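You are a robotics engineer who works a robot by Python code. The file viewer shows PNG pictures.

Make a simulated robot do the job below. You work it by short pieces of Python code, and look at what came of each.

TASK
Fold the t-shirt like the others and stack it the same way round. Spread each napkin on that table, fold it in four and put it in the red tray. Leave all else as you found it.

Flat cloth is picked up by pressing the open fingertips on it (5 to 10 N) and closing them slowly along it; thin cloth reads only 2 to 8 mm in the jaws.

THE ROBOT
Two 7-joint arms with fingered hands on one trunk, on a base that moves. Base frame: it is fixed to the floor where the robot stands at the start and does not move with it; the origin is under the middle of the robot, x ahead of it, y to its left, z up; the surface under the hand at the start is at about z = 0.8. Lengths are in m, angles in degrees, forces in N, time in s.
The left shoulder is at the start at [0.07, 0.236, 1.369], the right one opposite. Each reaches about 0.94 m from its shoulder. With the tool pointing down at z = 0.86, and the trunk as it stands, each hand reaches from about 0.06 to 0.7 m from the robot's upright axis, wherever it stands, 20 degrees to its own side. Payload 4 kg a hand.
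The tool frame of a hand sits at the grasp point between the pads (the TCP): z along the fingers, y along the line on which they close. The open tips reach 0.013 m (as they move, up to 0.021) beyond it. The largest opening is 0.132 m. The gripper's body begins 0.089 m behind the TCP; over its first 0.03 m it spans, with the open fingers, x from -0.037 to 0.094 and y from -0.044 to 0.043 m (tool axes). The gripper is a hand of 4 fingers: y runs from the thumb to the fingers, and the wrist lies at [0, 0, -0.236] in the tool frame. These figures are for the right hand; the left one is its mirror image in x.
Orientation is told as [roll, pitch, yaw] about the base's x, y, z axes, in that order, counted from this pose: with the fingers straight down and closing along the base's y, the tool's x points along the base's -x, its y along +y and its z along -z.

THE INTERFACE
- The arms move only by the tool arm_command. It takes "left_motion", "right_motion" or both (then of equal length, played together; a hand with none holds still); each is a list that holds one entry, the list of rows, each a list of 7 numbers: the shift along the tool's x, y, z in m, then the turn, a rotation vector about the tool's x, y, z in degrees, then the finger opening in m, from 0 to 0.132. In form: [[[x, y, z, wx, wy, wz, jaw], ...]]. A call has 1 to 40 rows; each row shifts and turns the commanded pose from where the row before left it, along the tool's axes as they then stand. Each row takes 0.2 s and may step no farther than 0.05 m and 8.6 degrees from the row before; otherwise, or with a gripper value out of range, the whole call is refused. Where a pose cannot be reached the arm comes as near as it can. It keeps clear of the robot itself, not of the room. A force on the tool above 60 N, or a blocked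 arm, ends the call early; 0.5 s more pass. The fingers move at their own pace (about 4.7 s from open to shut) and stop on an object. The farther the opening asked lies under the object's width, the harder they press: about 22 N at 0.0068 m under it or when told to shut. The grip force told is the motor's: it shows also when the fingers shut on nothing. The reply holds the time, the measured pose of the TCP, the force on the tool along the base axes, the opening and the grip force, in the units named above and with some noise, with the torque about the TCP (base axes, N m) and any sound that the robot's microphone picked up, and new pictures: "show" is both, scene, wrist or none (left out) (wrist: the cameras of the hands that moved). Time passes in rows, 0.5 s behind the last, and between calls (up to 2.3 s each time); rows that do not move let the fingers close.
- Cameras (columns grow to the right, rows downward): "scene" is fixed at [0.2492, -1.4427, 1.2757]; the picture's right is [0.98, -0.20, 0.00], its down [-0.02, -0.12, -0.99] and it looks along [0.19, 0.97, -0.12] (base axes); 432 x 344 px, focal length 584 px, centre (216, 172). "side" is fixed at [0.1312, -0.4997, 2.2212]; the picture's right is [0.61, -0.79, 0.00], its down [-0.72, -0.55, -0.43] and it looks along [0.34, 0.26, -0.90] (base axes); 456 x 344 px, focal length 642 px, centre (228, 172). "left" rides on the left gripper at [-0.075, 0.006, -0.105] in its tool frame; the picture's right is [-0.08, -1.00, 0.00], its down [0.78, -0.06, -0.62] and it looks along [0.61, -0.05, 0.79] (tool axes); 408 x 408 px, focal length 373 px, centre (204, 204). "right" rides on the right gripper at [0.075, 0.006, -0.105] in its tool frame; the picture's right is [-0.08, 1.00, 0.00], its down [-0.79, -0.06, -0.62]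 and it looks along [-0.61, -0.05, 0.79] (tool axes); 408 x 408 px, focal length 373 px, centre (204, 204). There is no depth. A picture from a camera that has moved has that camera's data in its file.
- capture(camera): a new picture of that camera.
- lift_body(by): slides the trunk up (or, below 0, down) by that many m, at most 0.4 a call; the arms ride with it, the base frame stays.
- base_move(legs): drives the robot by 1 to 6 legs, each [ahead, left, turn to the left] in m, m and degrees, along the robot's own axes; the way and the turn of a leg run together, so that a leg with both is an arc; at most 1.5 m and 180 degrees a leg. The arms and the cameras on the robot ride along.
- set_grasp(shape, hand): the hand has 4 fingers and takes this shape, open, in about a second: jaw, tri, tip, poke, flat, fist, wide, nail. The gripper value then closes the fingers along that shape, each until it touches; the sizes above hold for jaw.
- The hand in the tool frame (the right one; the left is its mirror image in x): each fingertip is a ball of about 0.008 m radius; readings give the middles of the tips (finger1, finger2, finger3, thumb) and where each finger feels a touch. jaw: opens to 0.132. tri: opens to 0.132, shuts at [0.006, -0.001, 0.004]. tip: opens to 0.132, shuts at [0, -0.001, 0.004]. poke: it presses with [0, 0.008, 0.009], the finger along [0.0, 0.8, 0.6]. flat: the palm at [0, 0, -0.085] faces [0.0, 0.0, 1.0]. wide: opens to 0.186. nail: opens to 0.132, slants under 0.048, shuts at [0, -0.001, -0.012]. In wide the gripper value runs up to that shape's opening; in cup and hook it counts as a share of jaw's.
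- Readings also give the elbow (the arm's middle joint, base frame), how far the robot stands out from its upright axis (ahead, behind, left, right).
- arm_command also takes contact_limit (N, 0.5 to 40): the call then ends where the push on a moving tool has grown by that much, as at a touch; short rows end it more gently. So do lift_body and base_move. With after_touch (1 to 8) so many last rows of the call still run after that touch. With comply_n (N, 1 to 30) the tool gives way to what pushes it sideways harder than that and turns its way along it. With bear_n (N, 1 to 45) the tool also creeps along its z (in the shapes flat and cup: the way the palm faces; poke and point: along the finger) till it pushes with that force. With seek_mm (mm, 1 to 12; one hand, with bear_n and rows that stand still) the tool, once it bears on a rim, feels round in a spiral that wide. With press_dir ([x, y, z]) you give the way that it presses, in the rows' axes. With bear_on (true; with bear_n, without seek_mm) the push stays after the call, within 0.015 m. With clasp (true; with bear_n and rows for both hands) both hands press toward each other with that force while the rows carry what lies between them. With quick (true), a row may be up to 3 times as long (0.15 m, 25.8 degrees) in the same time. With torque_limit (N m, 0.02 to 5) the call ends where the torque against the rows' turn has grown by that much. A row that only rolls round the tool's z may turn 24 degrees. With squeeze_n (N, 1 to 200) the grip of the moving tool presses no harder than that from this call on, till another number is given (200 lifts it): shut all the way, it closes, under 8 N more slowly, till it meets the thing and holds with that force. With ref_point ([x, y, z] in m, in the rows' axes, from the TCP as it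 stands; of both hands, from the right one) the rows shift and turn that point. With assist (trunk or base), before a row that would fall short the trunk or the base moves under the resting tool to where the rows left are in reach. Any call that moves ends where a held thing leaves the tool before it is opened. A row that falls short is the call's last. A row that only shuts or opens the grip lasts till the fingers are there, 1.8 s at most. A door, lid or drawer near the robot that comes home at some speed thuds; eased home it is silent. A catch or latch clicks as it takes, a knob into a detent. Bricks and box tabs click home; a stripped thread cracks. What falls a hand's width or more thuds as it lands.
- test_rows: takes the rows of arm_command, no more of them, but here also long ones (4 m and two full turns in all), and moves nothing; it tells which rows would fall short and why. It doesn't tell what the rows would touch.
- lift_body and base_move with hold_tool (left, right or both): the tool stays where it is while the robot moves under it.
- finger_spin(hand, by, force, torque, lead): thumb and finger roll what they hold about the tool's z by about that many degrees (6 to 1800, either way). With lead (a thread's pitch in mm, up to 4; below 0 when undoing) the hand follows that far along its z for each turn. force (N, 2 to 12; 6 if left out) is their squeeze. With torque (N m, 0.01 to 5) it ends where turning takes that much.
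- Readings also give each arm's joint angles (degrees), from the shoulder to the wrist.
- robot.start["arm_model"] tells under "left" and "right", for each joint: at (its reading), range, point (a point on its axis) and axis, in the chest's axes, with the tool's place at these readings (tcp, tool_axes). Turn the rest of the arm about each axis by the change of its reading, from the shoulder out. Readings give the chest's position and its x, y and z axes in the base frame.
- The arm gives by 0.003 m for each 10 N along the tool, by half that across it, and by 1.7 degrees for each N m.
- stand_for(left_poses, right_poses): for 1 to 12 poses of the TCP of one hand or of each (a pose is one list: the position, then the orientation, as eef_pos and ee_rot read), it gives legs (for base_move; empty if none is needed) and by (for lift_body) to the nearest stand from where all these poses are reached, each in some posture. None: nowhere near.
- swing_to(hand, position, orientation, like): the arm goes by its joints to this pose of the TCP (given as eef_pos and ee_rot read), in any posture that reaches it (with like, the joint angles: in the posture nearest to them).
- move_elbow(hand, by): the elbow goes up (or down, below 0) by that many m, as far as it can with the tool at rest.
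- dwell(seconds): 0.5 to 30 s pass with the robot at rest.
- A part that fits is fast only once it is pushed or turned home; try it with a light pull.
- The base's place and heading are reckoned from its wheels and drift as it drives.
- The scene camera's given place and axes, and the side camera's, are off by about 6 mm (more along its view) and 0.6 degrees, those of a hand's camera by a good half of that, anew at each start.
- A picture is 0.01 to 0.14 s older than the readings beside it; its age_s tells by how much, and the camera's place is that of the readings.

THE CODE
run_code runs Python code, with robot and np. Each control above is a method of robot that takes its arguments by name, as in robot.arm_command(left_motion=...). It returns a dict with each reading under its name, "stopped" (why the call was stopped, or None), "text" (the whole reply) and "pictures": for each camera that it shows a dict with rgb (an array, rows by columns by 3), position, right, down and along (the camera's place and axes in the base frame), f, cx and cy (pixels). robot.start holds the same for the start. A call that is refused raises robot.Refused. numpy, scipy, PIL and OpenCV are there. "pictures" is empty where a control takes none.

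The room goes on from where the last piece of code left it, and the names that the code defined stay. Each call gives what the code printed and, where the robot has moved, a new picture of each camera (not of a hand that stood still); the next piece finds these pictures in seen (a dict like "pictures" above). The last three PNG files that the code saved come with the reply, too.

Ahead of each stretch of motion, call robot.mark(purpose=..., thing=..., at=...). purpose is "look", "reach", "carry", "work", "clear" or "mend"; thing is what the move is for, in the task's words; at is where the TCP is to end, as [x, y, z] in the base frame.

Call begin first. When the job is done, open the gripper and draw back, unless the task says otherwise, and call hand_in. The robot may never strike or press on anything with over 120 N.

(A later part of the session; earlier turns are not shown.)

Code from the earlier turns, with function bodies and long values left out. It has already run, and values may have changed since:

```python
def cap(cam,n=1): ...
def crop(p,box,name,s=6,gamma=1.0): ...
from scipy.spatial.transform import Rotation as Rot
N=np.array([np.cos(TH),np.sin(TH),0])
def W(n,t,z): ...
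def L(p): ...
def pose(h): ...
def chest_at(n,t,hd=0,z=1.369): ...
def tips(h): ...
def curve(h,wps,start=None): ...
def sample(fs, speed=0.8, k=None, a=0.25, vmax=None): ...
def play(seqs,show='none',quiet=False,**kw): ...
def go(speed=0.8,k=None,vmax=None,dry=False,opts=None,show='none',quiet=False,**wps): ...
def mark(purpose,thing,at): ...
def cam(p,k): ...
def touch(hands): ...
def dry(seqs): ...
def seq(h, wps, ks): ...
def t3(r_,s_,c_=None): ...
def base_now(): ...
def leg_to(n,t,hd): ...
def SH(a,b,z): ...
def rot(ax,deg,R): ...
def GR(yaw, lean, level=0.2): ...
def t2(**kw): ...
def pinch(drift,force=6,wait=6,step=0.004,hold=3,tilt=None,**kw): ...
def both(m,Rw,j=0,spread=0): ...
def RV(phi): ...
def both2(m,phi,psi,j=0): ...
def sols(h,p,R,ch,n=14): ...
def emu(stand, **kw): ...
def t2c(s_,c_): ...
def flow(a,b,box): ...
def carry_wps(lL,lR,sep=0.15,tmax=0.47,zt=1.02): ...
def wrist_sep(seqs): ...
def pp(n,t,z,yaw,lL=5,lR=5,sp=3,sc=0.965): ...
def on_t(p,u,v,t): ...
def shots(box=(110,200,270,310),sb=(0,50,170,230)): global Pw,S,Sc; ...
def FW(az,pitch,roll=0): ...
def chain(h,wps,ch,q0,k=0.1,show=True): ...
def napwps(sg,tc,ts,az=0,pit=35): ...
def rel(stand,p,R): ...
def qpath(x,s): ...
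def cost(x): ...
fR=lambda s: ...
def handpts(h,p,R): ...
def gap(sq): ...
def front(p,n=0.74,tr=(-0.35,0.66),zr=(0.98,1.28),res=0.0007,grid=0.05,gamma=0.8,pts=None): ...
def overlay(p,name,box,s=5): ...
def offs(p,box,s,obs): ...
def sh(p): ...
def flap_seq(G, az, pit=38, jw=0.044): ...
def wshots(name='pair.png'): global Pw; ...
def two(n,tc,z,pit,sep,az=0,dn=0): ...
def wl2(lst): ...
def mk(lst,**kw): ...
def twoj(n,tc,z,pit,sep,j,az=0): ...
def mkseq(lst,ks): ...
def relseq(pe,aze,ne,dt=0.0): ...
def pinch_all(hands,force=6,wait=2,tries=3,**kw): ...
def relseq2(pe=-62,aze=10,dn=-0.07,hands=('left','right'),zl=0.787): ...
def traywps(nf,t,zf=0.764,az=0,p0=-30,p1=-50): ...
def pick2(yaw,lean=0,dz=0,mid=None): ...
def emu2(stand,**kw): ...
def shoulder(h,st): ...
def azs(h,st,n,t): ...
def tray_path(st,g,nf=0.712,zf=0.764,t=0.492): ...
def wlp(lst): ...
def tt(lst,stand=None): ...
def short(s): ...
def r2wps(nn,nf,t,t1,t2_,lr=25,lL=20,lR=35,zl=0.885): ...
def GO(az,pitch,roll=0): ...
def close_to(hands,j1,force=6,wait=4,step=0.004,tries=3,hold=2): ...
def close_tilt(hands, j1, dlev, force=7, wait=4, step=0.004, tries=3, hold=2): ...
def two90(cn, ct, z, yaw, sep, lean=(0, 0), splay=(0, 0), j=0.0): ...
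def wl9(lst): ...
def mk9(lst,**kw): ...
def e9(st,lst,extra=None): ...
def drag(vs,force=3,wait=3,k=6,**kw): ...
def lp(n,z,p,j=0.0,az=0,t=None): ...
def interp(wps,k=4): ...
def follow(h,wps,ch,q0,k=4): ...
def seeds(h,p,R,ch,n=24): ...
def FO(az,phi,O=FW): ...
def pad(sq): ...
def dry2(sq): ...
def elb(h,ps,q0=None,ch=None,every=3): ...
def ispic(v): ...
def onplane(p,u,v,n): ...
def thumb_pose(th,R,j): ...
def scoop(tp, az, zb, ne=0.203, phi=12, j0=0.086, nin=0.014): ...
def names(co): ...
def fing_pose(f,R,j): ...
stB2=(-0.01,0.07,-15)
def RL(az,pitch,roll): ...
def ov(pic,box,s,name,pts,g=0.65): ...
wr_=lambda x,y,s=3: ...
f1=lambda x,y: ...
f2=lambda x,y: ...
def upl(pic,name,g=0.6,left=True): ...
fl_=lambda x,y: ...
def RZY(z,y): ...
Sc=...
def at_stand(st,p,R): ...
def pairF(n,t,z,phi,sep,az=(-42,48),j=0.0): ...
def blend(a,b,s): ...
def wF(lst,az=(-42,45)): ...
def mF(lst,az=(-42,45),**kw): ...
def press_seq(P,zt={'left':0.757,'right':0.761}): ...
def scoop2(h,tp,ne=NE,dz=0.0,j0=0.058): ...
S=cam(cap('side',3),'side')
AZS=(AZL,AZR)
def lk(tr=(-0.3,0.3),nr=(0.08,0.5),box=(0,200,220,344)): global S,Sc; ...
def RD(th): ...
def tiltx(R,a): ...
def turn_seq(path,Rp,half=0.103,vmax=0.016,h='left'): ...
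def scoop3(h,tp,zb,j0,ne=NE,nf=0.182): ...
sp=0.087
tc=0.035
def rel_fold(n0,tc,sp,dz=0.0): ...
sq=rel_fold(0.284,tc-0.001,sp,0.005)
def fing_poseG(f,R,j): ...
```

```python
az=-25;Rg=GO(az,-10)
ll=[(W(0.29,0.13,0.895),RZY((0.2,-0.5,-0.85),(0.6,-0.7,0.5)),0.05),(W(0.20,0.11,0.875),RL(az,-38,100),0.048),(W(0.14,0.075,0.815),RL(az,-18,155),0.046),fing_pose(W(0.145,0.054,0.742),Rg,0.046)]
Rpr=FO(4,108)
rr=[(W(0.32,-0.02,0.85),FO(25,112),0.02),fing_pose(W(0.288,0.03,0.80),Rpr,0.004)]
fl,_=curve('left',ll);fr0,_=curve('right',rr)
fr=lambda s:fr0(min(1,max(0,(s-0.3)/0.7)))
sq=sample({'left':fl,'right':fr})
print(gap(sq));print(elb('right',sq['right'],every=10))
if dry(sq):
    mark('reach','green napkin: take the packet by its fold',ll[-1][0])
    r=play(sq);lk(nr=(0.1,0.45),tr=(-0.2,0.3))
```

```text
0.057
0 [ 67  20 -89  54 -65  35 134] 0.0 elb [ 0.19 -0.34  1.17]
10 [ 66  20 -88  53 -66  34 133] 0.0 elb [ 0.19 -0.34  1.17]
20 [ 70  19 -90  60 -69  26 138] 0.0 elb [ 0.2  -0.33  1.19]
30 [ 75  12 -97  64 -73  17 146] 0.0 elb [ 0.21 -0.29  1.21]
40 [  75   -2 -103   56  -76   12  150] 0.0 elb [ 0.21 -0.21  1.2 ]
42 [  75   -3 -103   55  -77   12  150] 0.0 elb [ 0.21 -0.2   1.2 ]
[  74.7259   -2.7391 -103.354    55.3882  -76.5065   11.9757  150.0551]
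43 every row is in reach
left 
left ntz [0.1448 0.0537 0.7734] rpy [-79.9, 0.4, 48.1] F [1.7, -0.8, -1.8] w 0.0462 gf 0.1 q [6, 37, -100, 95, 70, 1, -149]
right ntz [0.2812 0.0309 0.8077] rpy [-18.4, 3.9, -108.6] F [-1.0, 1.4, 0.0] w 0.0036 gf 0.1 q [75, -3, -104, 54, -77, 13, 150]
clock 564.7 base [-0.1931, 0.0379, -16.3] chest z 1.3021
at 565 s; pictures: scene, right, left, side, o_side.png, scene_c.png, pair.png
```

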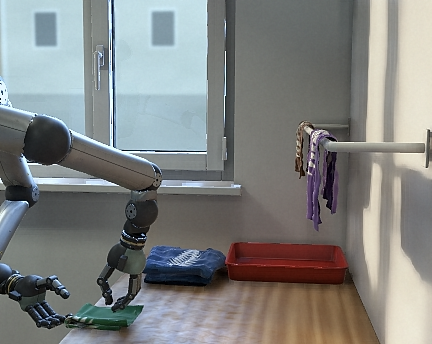

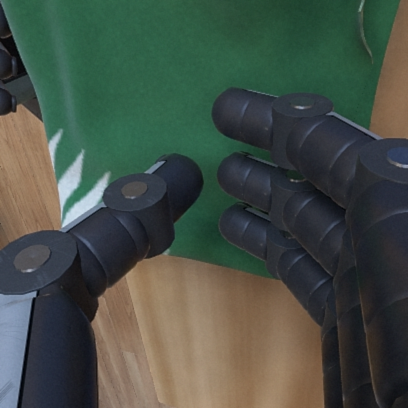

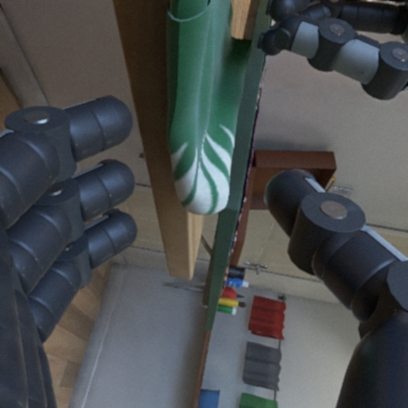

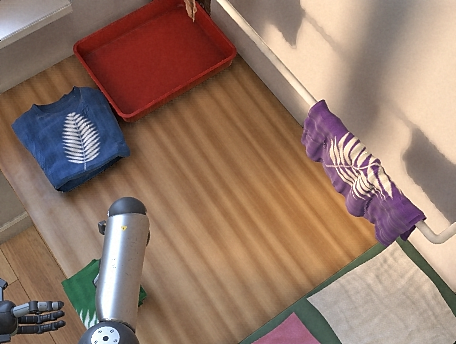

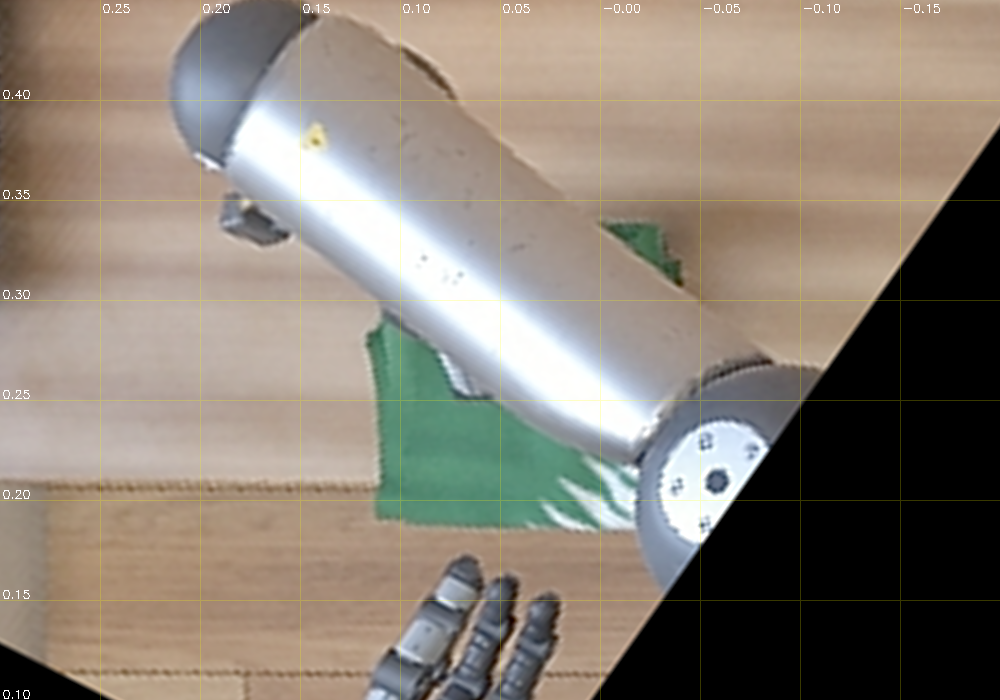

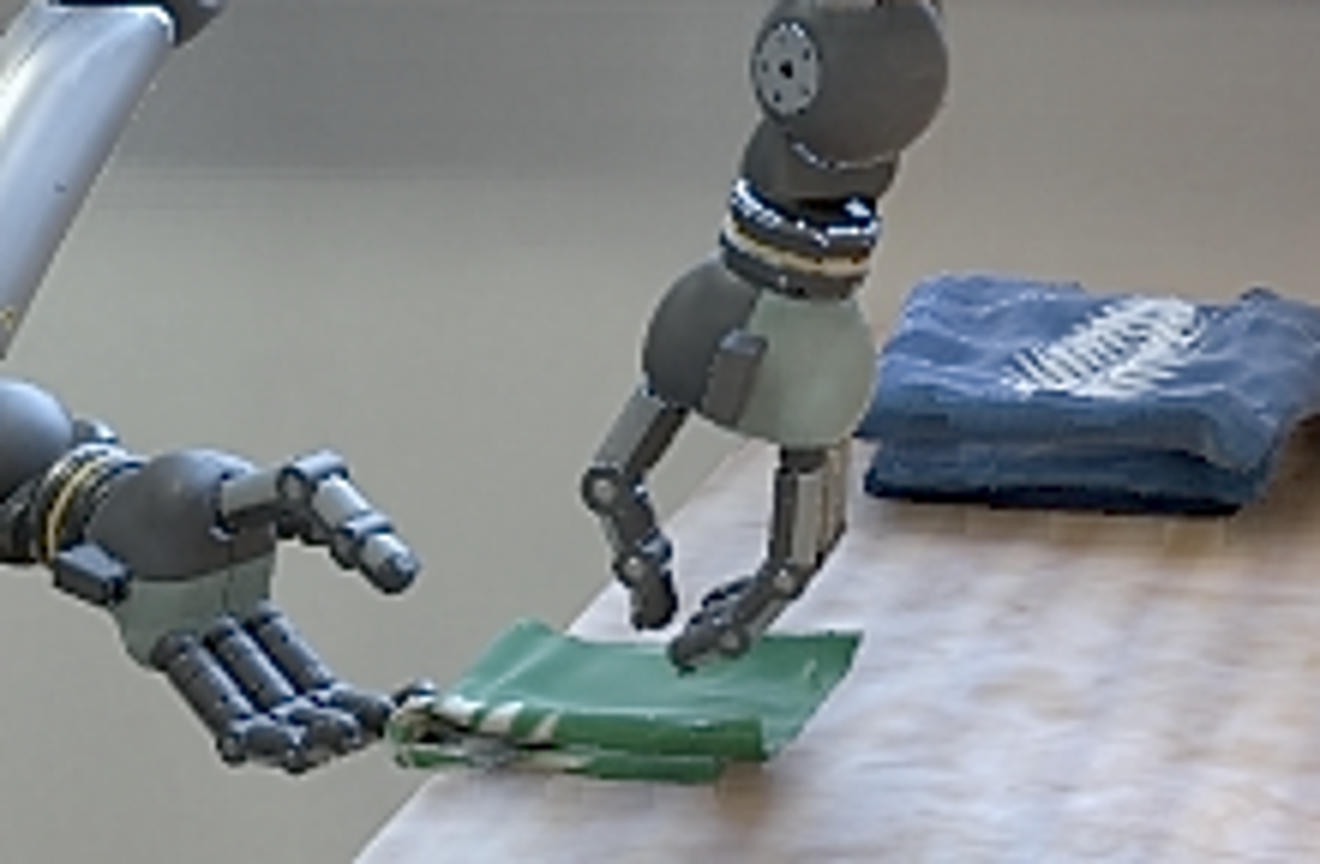

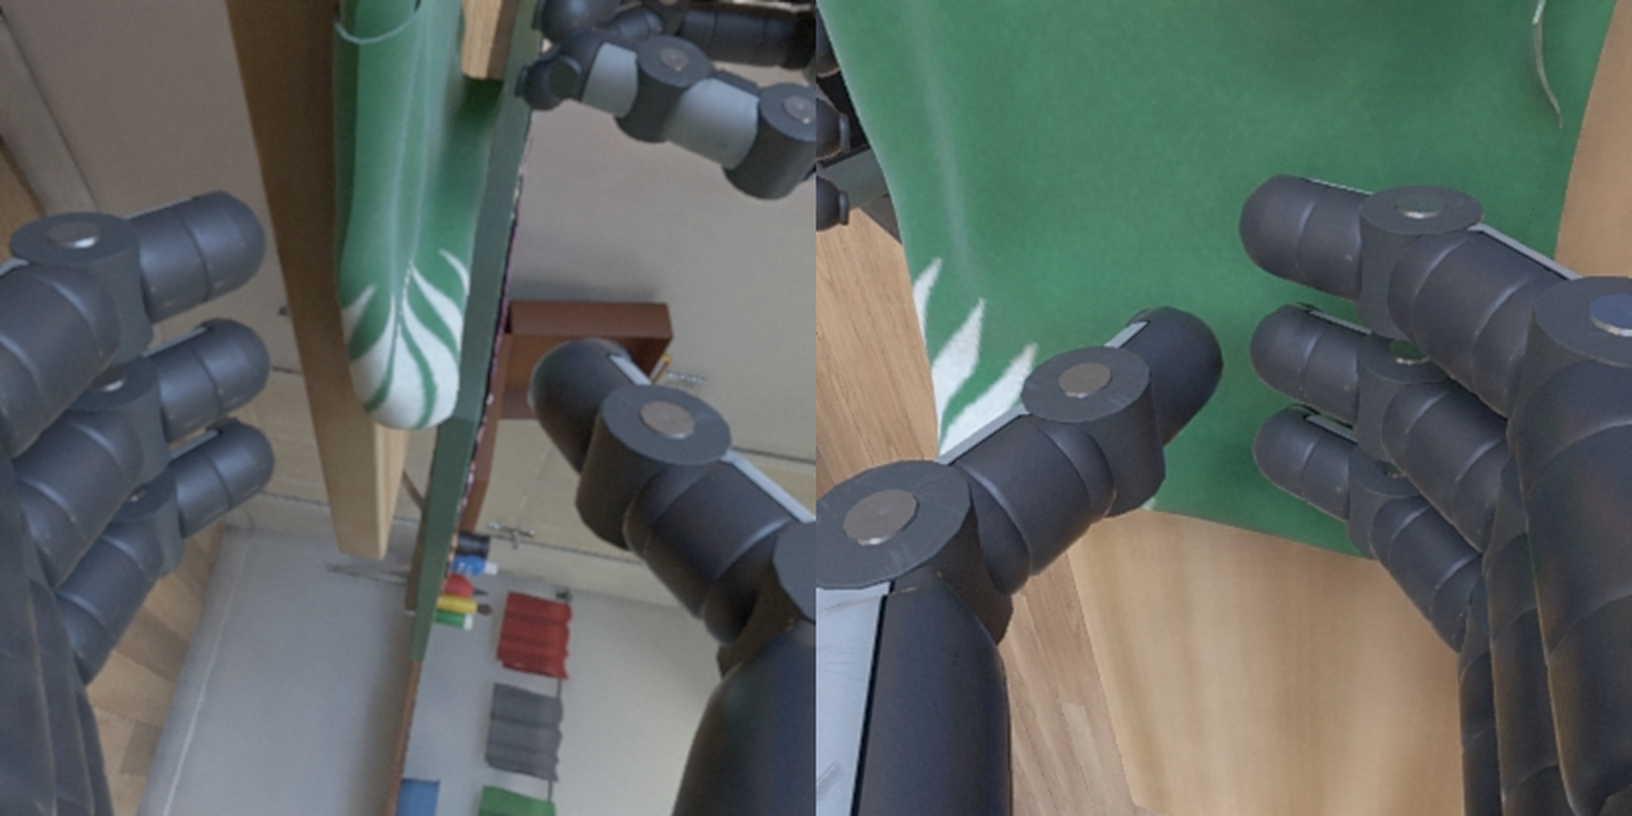

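```python
mark('reach','green napkin: take the packet by its fold',fing_pose(W(0.177,0.043,0.744),Rg,0.046)[0])
r=go(left=[fing_pose(W(0.177,0.043,0.744),Rg,0.046)],right=[fing_pose(W(0.296,0.024,0.779),Rpr,0.004)],vmax=0.012,opts=dict(contact_limit=8))
mark('work','green napkin: slide the packet onto the left fingers',pose('right')[0]-0.042*N)
r=drag({'right':-0.042*N},force=3,wait=4,k=6)
print(L(tips('right')).round(3),L(tips('left')).round(3))
lk(nr=(0.1,0.45),tr=(-0.2,0.3))
```

```text
left ntz [0.1776 0.0418 0.7758] rpy [-80.0, -0.1, 47.6] F [1.6, -0.7, -2.4] w 0.0462 gf 0.2 q [8, 36, -99, 94, 67, -1, -149]
right ntz [0.2878 0.0237 0.7865] rpy [-18.0, 3.4, -108.5] F [-1.0, 1.6, -0.1] w 0.0036 gf 0.0 q [73, -5, -106, 50, -75, 13, 147]
clock 566.4 base [-0.1931, 0.0379, -16.3] chest z 1.3021
left ntz [0.1771 0.042  0.7757] rpy [-80.0, -0.2, 47.6] F [1.8, -0.5, -2.3] w 0.0462 gf 0.1 q [8, 36, -99, 94, 67, -1, -149]
right ntz [0.2454 0.0224 0.7804] rpy [-17.8, 3.3, -108.5] F [-0.2, 1.5, 2.7] w 0.0043 gf 0.0 q [71, 1, -102, 64, -75, 6, 155]
clock 568.9 base [-0.1931, 0.0379, -16.3] chest z 1.3021
[[0.254 0.045 0.774]
 [0.253 0.023 0.773]
 [0.252 0.    0.771]
 [0.233 0.022 0.78 ]] [[0.187 0.064 0.744]
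 [0.177 0.042 0.745]
 [0.167 0.021 0.744]
 [0.186 0.038 0.807]]
at 569 s; pictures: scene, right, left, side, o_side.png, scene_c.png, pair.png
```

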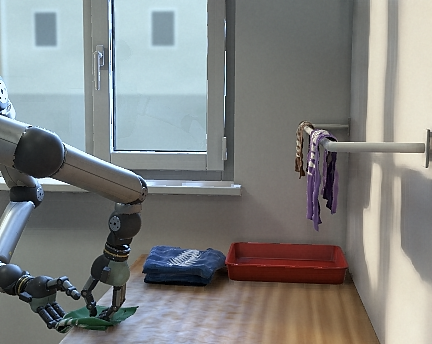

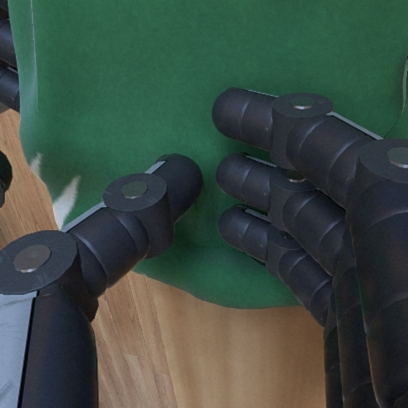

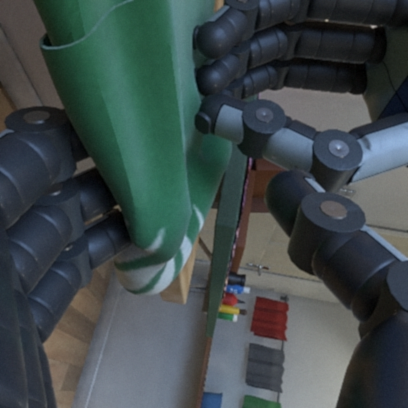

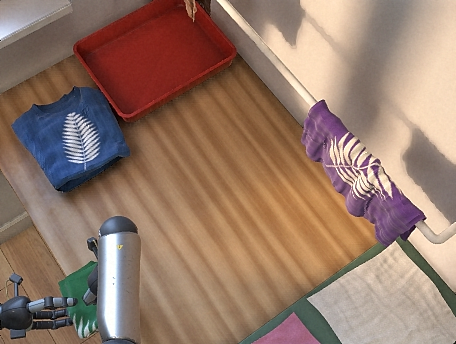

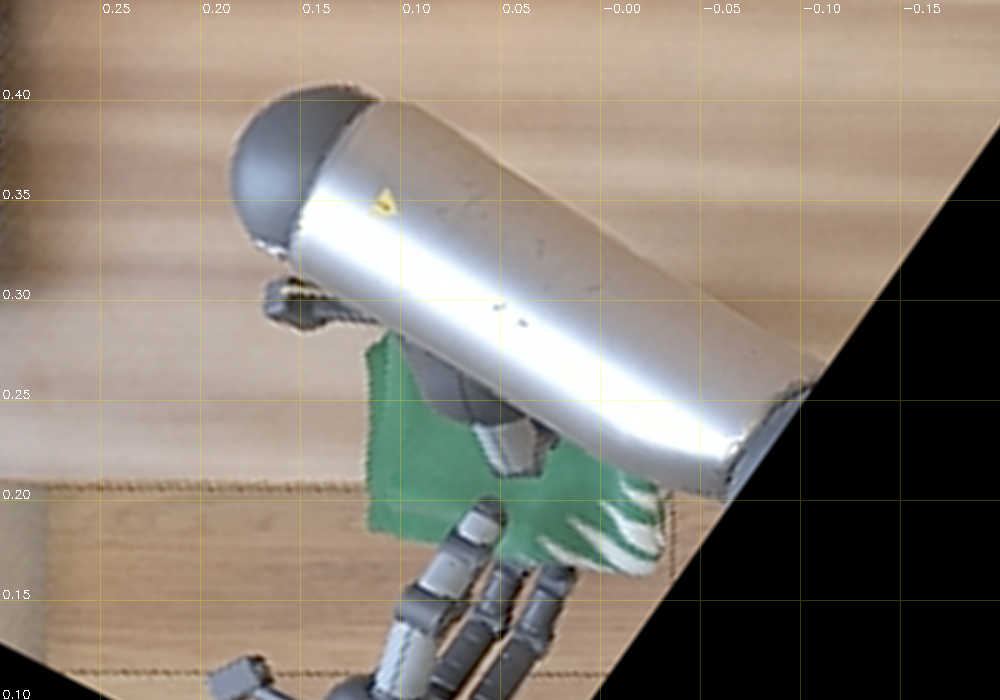

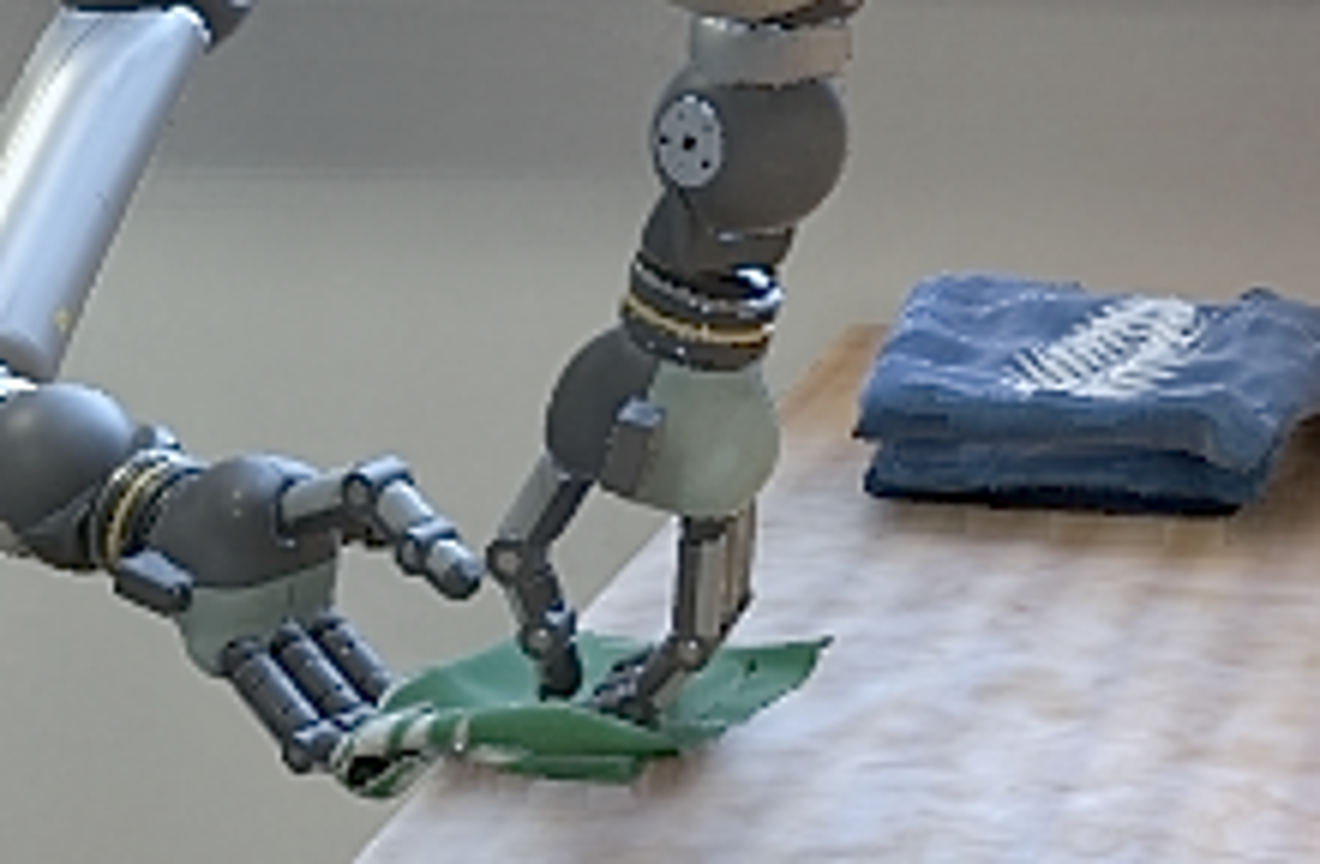

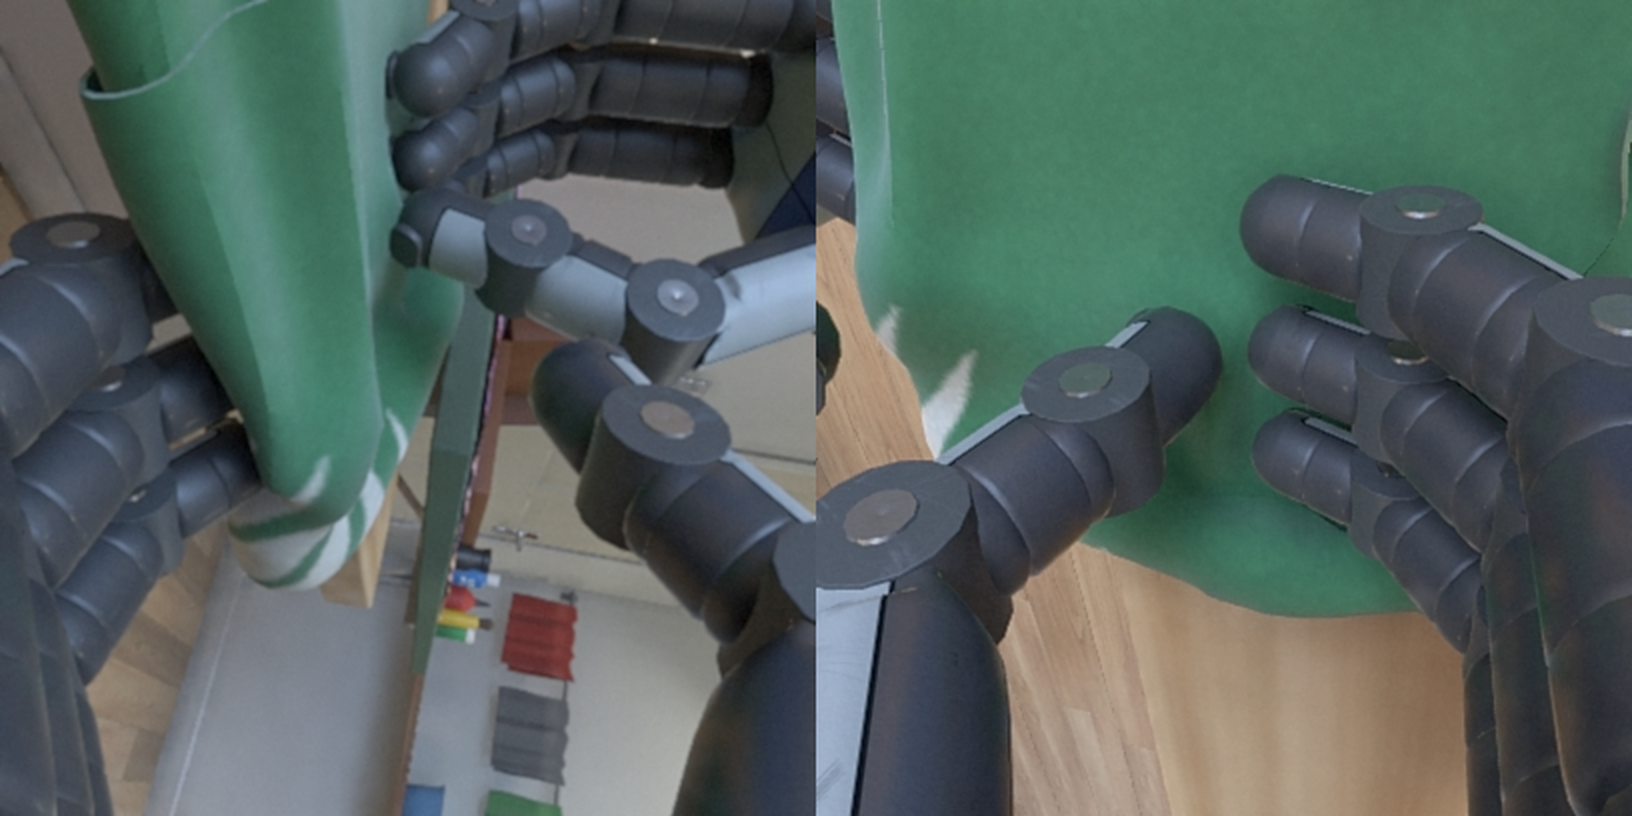

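```python
pl=W(0.178,0.043,0.764)
sq={'left':seq('left',[(pl,Rg,0.0),(pl,Rg,0.0)],[9,3])}
mark('reach','green napkin: pinch the packet',pl)
r=play(sq,squeeze_n=5);print(r['left_fingertips'])
lk(nr=(0.1,0.45),tr=(-0.2,0.3))
```

```text
left ntz [0.1745 0.0427 0.7623] rpy [-79.6, 0.1, 47.7] F [-3.9, 0.9, -2.3] w 0.0 gf 4.8 q [8, 35, -98, 91, 67, 0, -147]
right ntz [0.2453 0.0225 0.7809] rpy [-17.8, 3.2, -108.5] F [-0.2, 1.4, 4.5] w 0.0036 gf 0.1 q [71, 1, -102, 63, -75, 6, 154]
clock 571.8 base [-0.1931, 0.0379, -16.3] chest z 1.3021
[[-0.023, 0.0054, 0.0065], [0.0001, 0.0076, 0.0072], [0.0227, 0.0012, 0.007], [0.0, -0.011, 0.0053]]
at 572 s; pictures: scene, left, side, o_side.png, scene_c.png, pair.png
```

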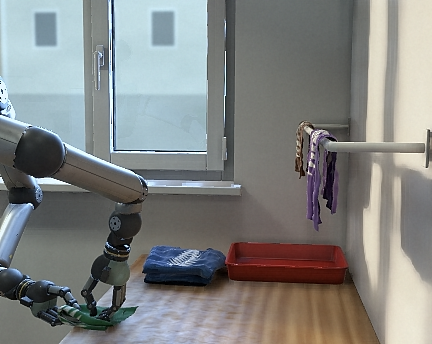

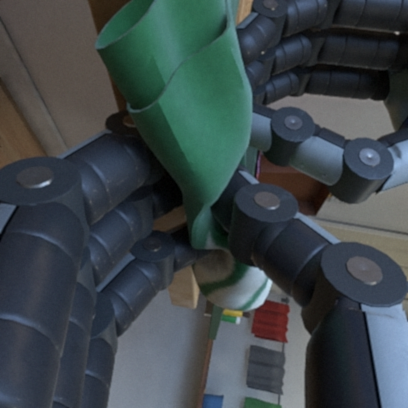

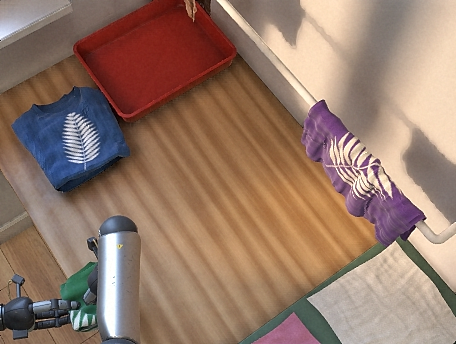

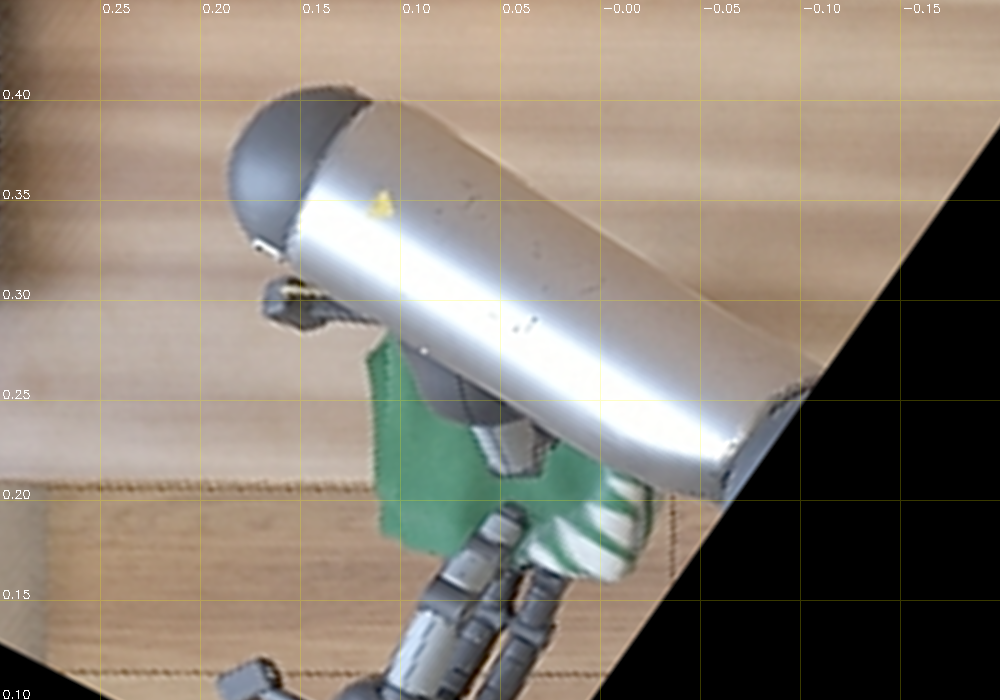

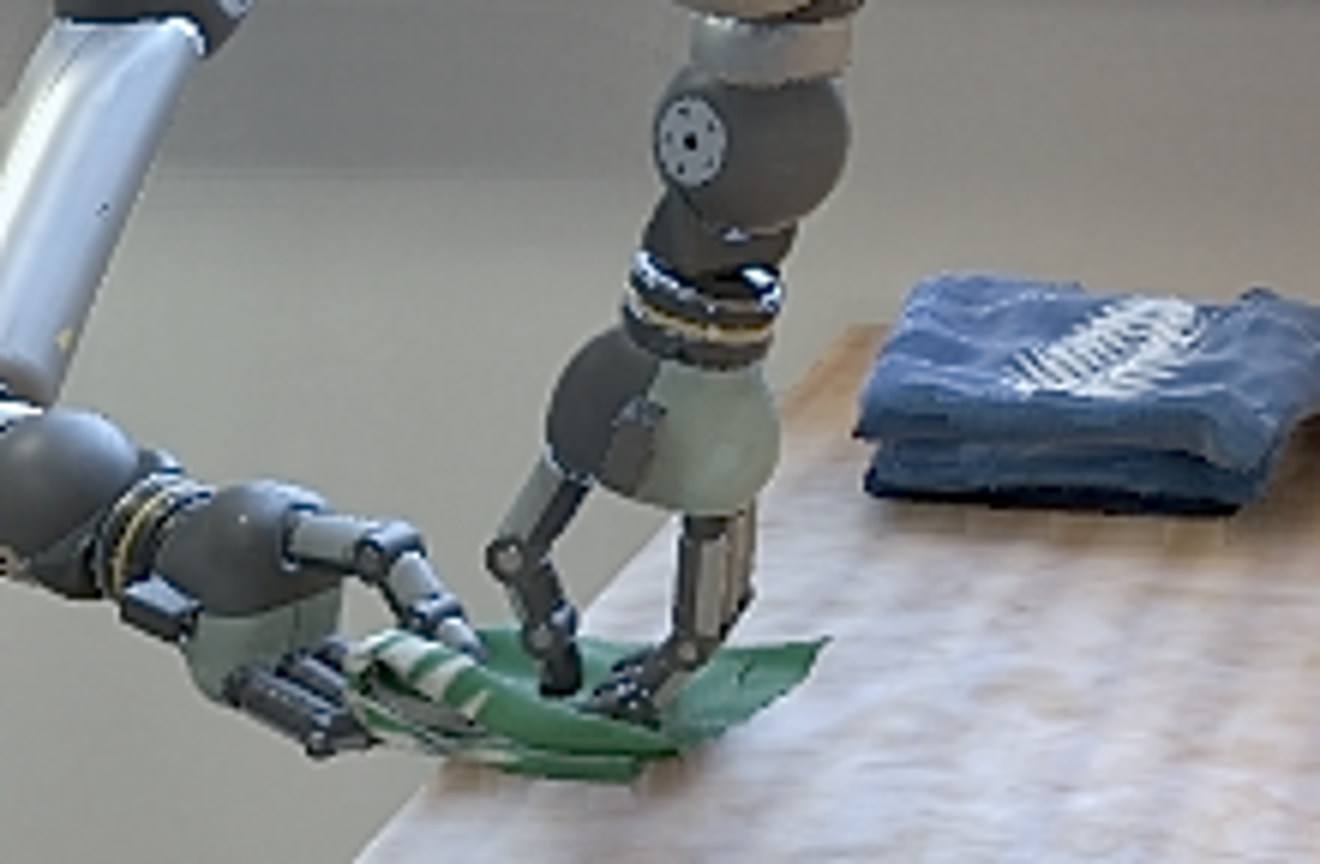

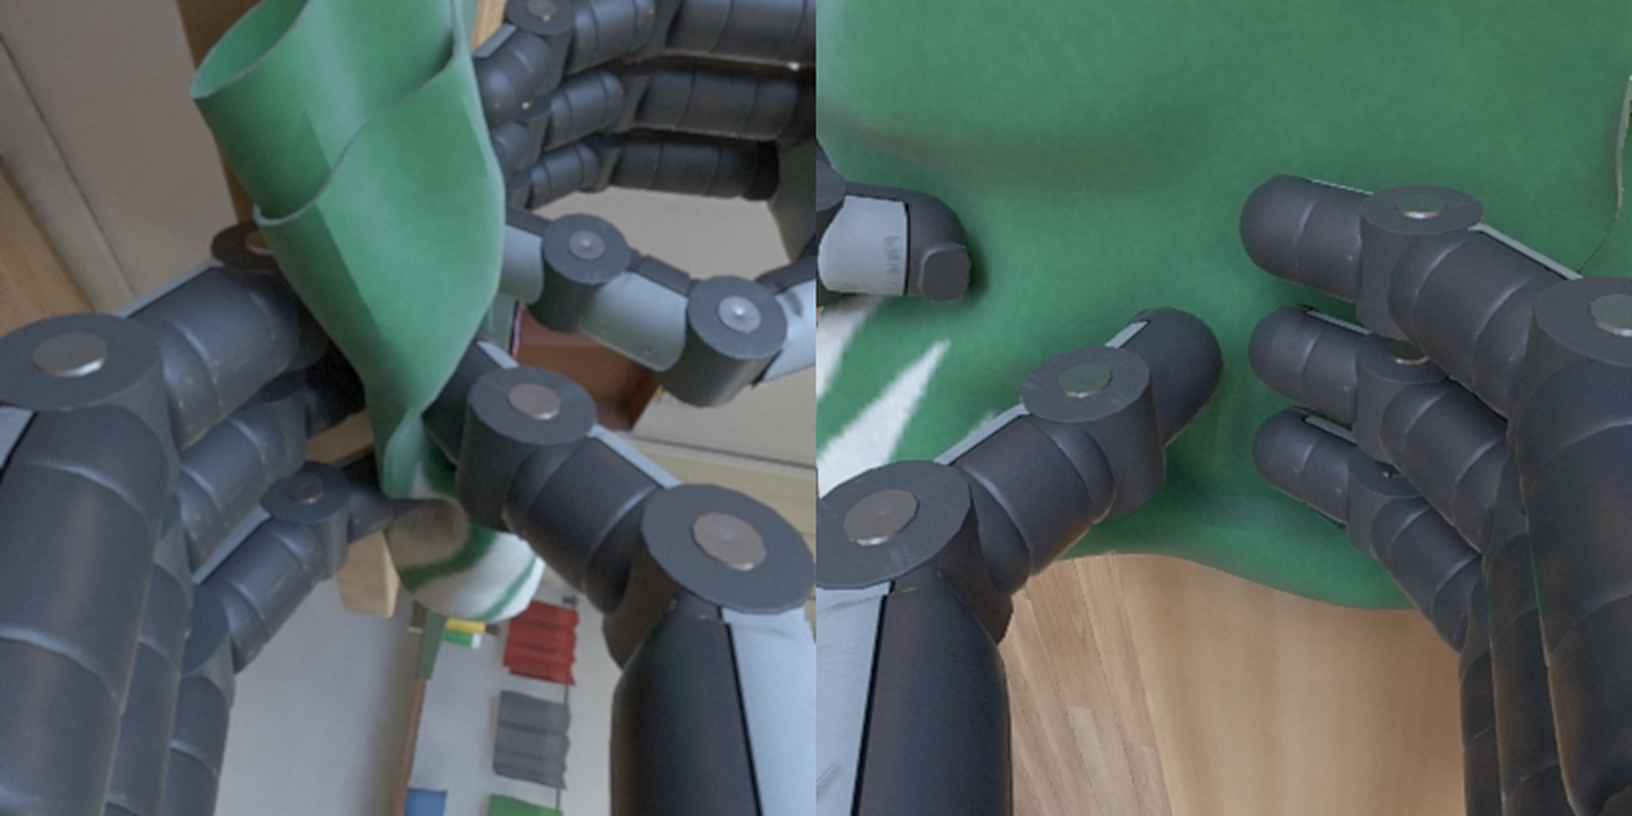

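```python
rr=[(W(0.262,0.015,0.81),Rpr,0.01),(W(0.33,-0.10,0.90),FO(15,65),0.03),(W(0.37,-0.19,1.0),FW(6,10),0.044)]
ll=[(W(0.171,0.043,0.785),GO(-25,-14),0),(W(0.185,0.05,0.84),GO(-25,-27),0),(W(0.25,0.09,0.92),GO(-22,-38),0),(W(0.36,0.18,0.965),GO(-10,-42),0)]
fl0,_=curve('left',ll);fr,_=curve('right',rr)
fl=lambda s:fl0(min(1,max(0,(s-0.2)/0.8)))
sq=sample({'left':fl,'right':fr},vmax=0.03)
print(gap(sq));qL=elb('left',sq['left'],every=4);qR=elb('right',sq['right'],every=6);dry(sq)
ch=chest_at(*stB2,z=1.302)
p,R,_=ll[-1];n0,t0,h0=base_now();Rz=Rot.from_euler('z',stB2[2]-h0,degrees=True).as_matrix()
pB=W(stB2[0],stB2[1],0)+Rz@(p-W(n0,t0,0));print('after drive',L(pB),L(W(stB2[0],stB2[1],0)+Rz@(rr[-1][0]-W(n0,t0,0))))
tr_=[(W(0.70,0.33,0.955),GO(-20,-42),0),(W(0.80,0.455,0.915),GO(-18,-42),0),(W(0.80,0.46,0.87),GO(-18,-42),0),(W(0.725,0.485,0.797),GO(-18,-46),0),(W(0.66,0.50,0.83),GO(-18,-50),0)]
f,_=curve('left',tr_,start=(pB,Rz@R,0));s2=sample({'left':f})['left'];elb('left',s2,q0=qL,ch=ch,every=2)
print(emu2(stB2,left=[(pB,Rz@R,0)]+tr_))
```

```text
0.021
0 [   7   35  -97   91   66    0 -148] 0.0 elb [-0.1   0.39  1.  ]
4 [   5   35  -93   92   63    1 -149] 0.0 elb [-0.11  0.39  1.  ]
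8 [   9   46  -91  122   55  -27 -162] 0.0 elb [-0.09  0.45  1.04]
12 [  25   55  -83  136   33  -55 -143] 0.0 elb [-0.04  0.49  1.1 ]
16 [ 39  60 -67 133 -26 -59 -87] 0.0 elb [0.   0.51 1.15]
20 [ 43  60 -62 127 -41 -55 -74] 0.0 elb [0.01 0.51 1.17]
0 [  71    1 -102   63  -75    7  153] 0.0 elb [ 0.2  -0.22  1.19]
6 [ 77  32 -96 105 -65 -22 157] 0.0 elb [ 0.18 -0.4   1.23]
12 [  61   56 -105  128   16  -59   85] 0.0 elb [ 0.07 -0.52  1.19]
18 [ 31  46 -94 112  78 -19  29] 0.0 elb [ 0.01 -0.48  1.08]
20 [ 24  44 -86 109  75 -12  28] 0.0 elb [-0.01 -0.47  1.06]
21 every row is in reach
left 
after drive [0.5794 0.111  0.965 ] [ 0.4877 -0.2476  1.    ]
0 [ 43  60 -62 127 -40 -54 -75] 0.0 elb [0.33 0.52 1.17]
2 [ 42  64 -61 126 -37 -50 -77] 0.0 elb [0.32 0.54 1.18]
4 [ 41  71 -60 124 -32 -43 -81] 0.0 elb [0.3  0.56 1.21]
6 [ 40  76 -59 118 -28 -34 -84] 0.0 elb [0.28 0.58 1.23]
8 [ 39  79 -59 111 -26 -26 -87] 0.0 elb [0.27 0.59 1.24]
10 [ 40  79 -58 102 -25 -18 -90] 0.0 elb [0.27 0.59 1.24]
12 [ 42  75 -58  86 -26  -8 -96] 0.0 elb [0.29 0.58 1.23]
14 [  45   70  -59   71  -27   -1 -102] 0.0 elb [0.31 0.56 1.21]
16 [  42   65  -61   63  -22    2 -105] 0.0 elb [0.32 0.54 1.19]
18 [  36   65  -62   63  -17    4 -104] 0.0 elb [0.3  0.55 1.17]
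20 [  30   72  -63   71  -13    2 -101] 0.0 elb [0.28 0.57 1.19]
22 [ 27  79 -63  81 -13   0 -97] 0.0 elb [0.26 0.59 1.22]
24 [ 26  83 -63  85 -13  -1 -95] 0.0 elb [0.25 0.6  1.24]
every row is in reach
at 572 s; pictures: scene, side
```

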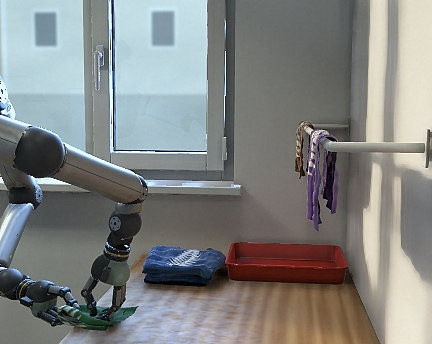

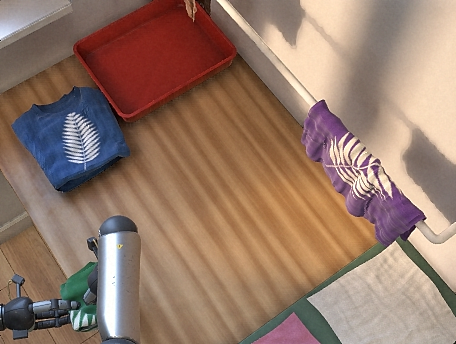

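```python
mark('carry','green napkin to the red tray',ll[-1][0])
r=play(sq)
def lk2(box=(0,140,240,344),sb=(0,100,260,344),s=5):
    global S,Sc
    S=cam(cap('side',3),'side');crop(S,sb,'side.png',s,0.65)
    Sc=cam(cap('scene',3),'scene');crop(Sc,box,'scene_c.png',s+1,0.65)
    wshots()
lk2()
```

```text
left ntz [0.3625 0.1803 0.9672] rpy [-48.6, 0.0, 62.9] F [0.7, -0.3, -1.7] w 0.0 gf 2.7 q [50, 62, -69, 128, -37, -54, -73]
right ntz [ 0.3703 -0.1917  0.9968] rpy [100.0, 0.2, -100.9] F [-0.7, -4.0, -1.5] w 0.0436 gf 0.0 q [33, 44, -99, 108, 83, -15, 30]
clock 577.2 base [-0.1931, 0.0379, -16.3] chest z 1.3019
at 578 s; pictures: scene, right, left, side, side.png, scene_c.png, pair.png
```

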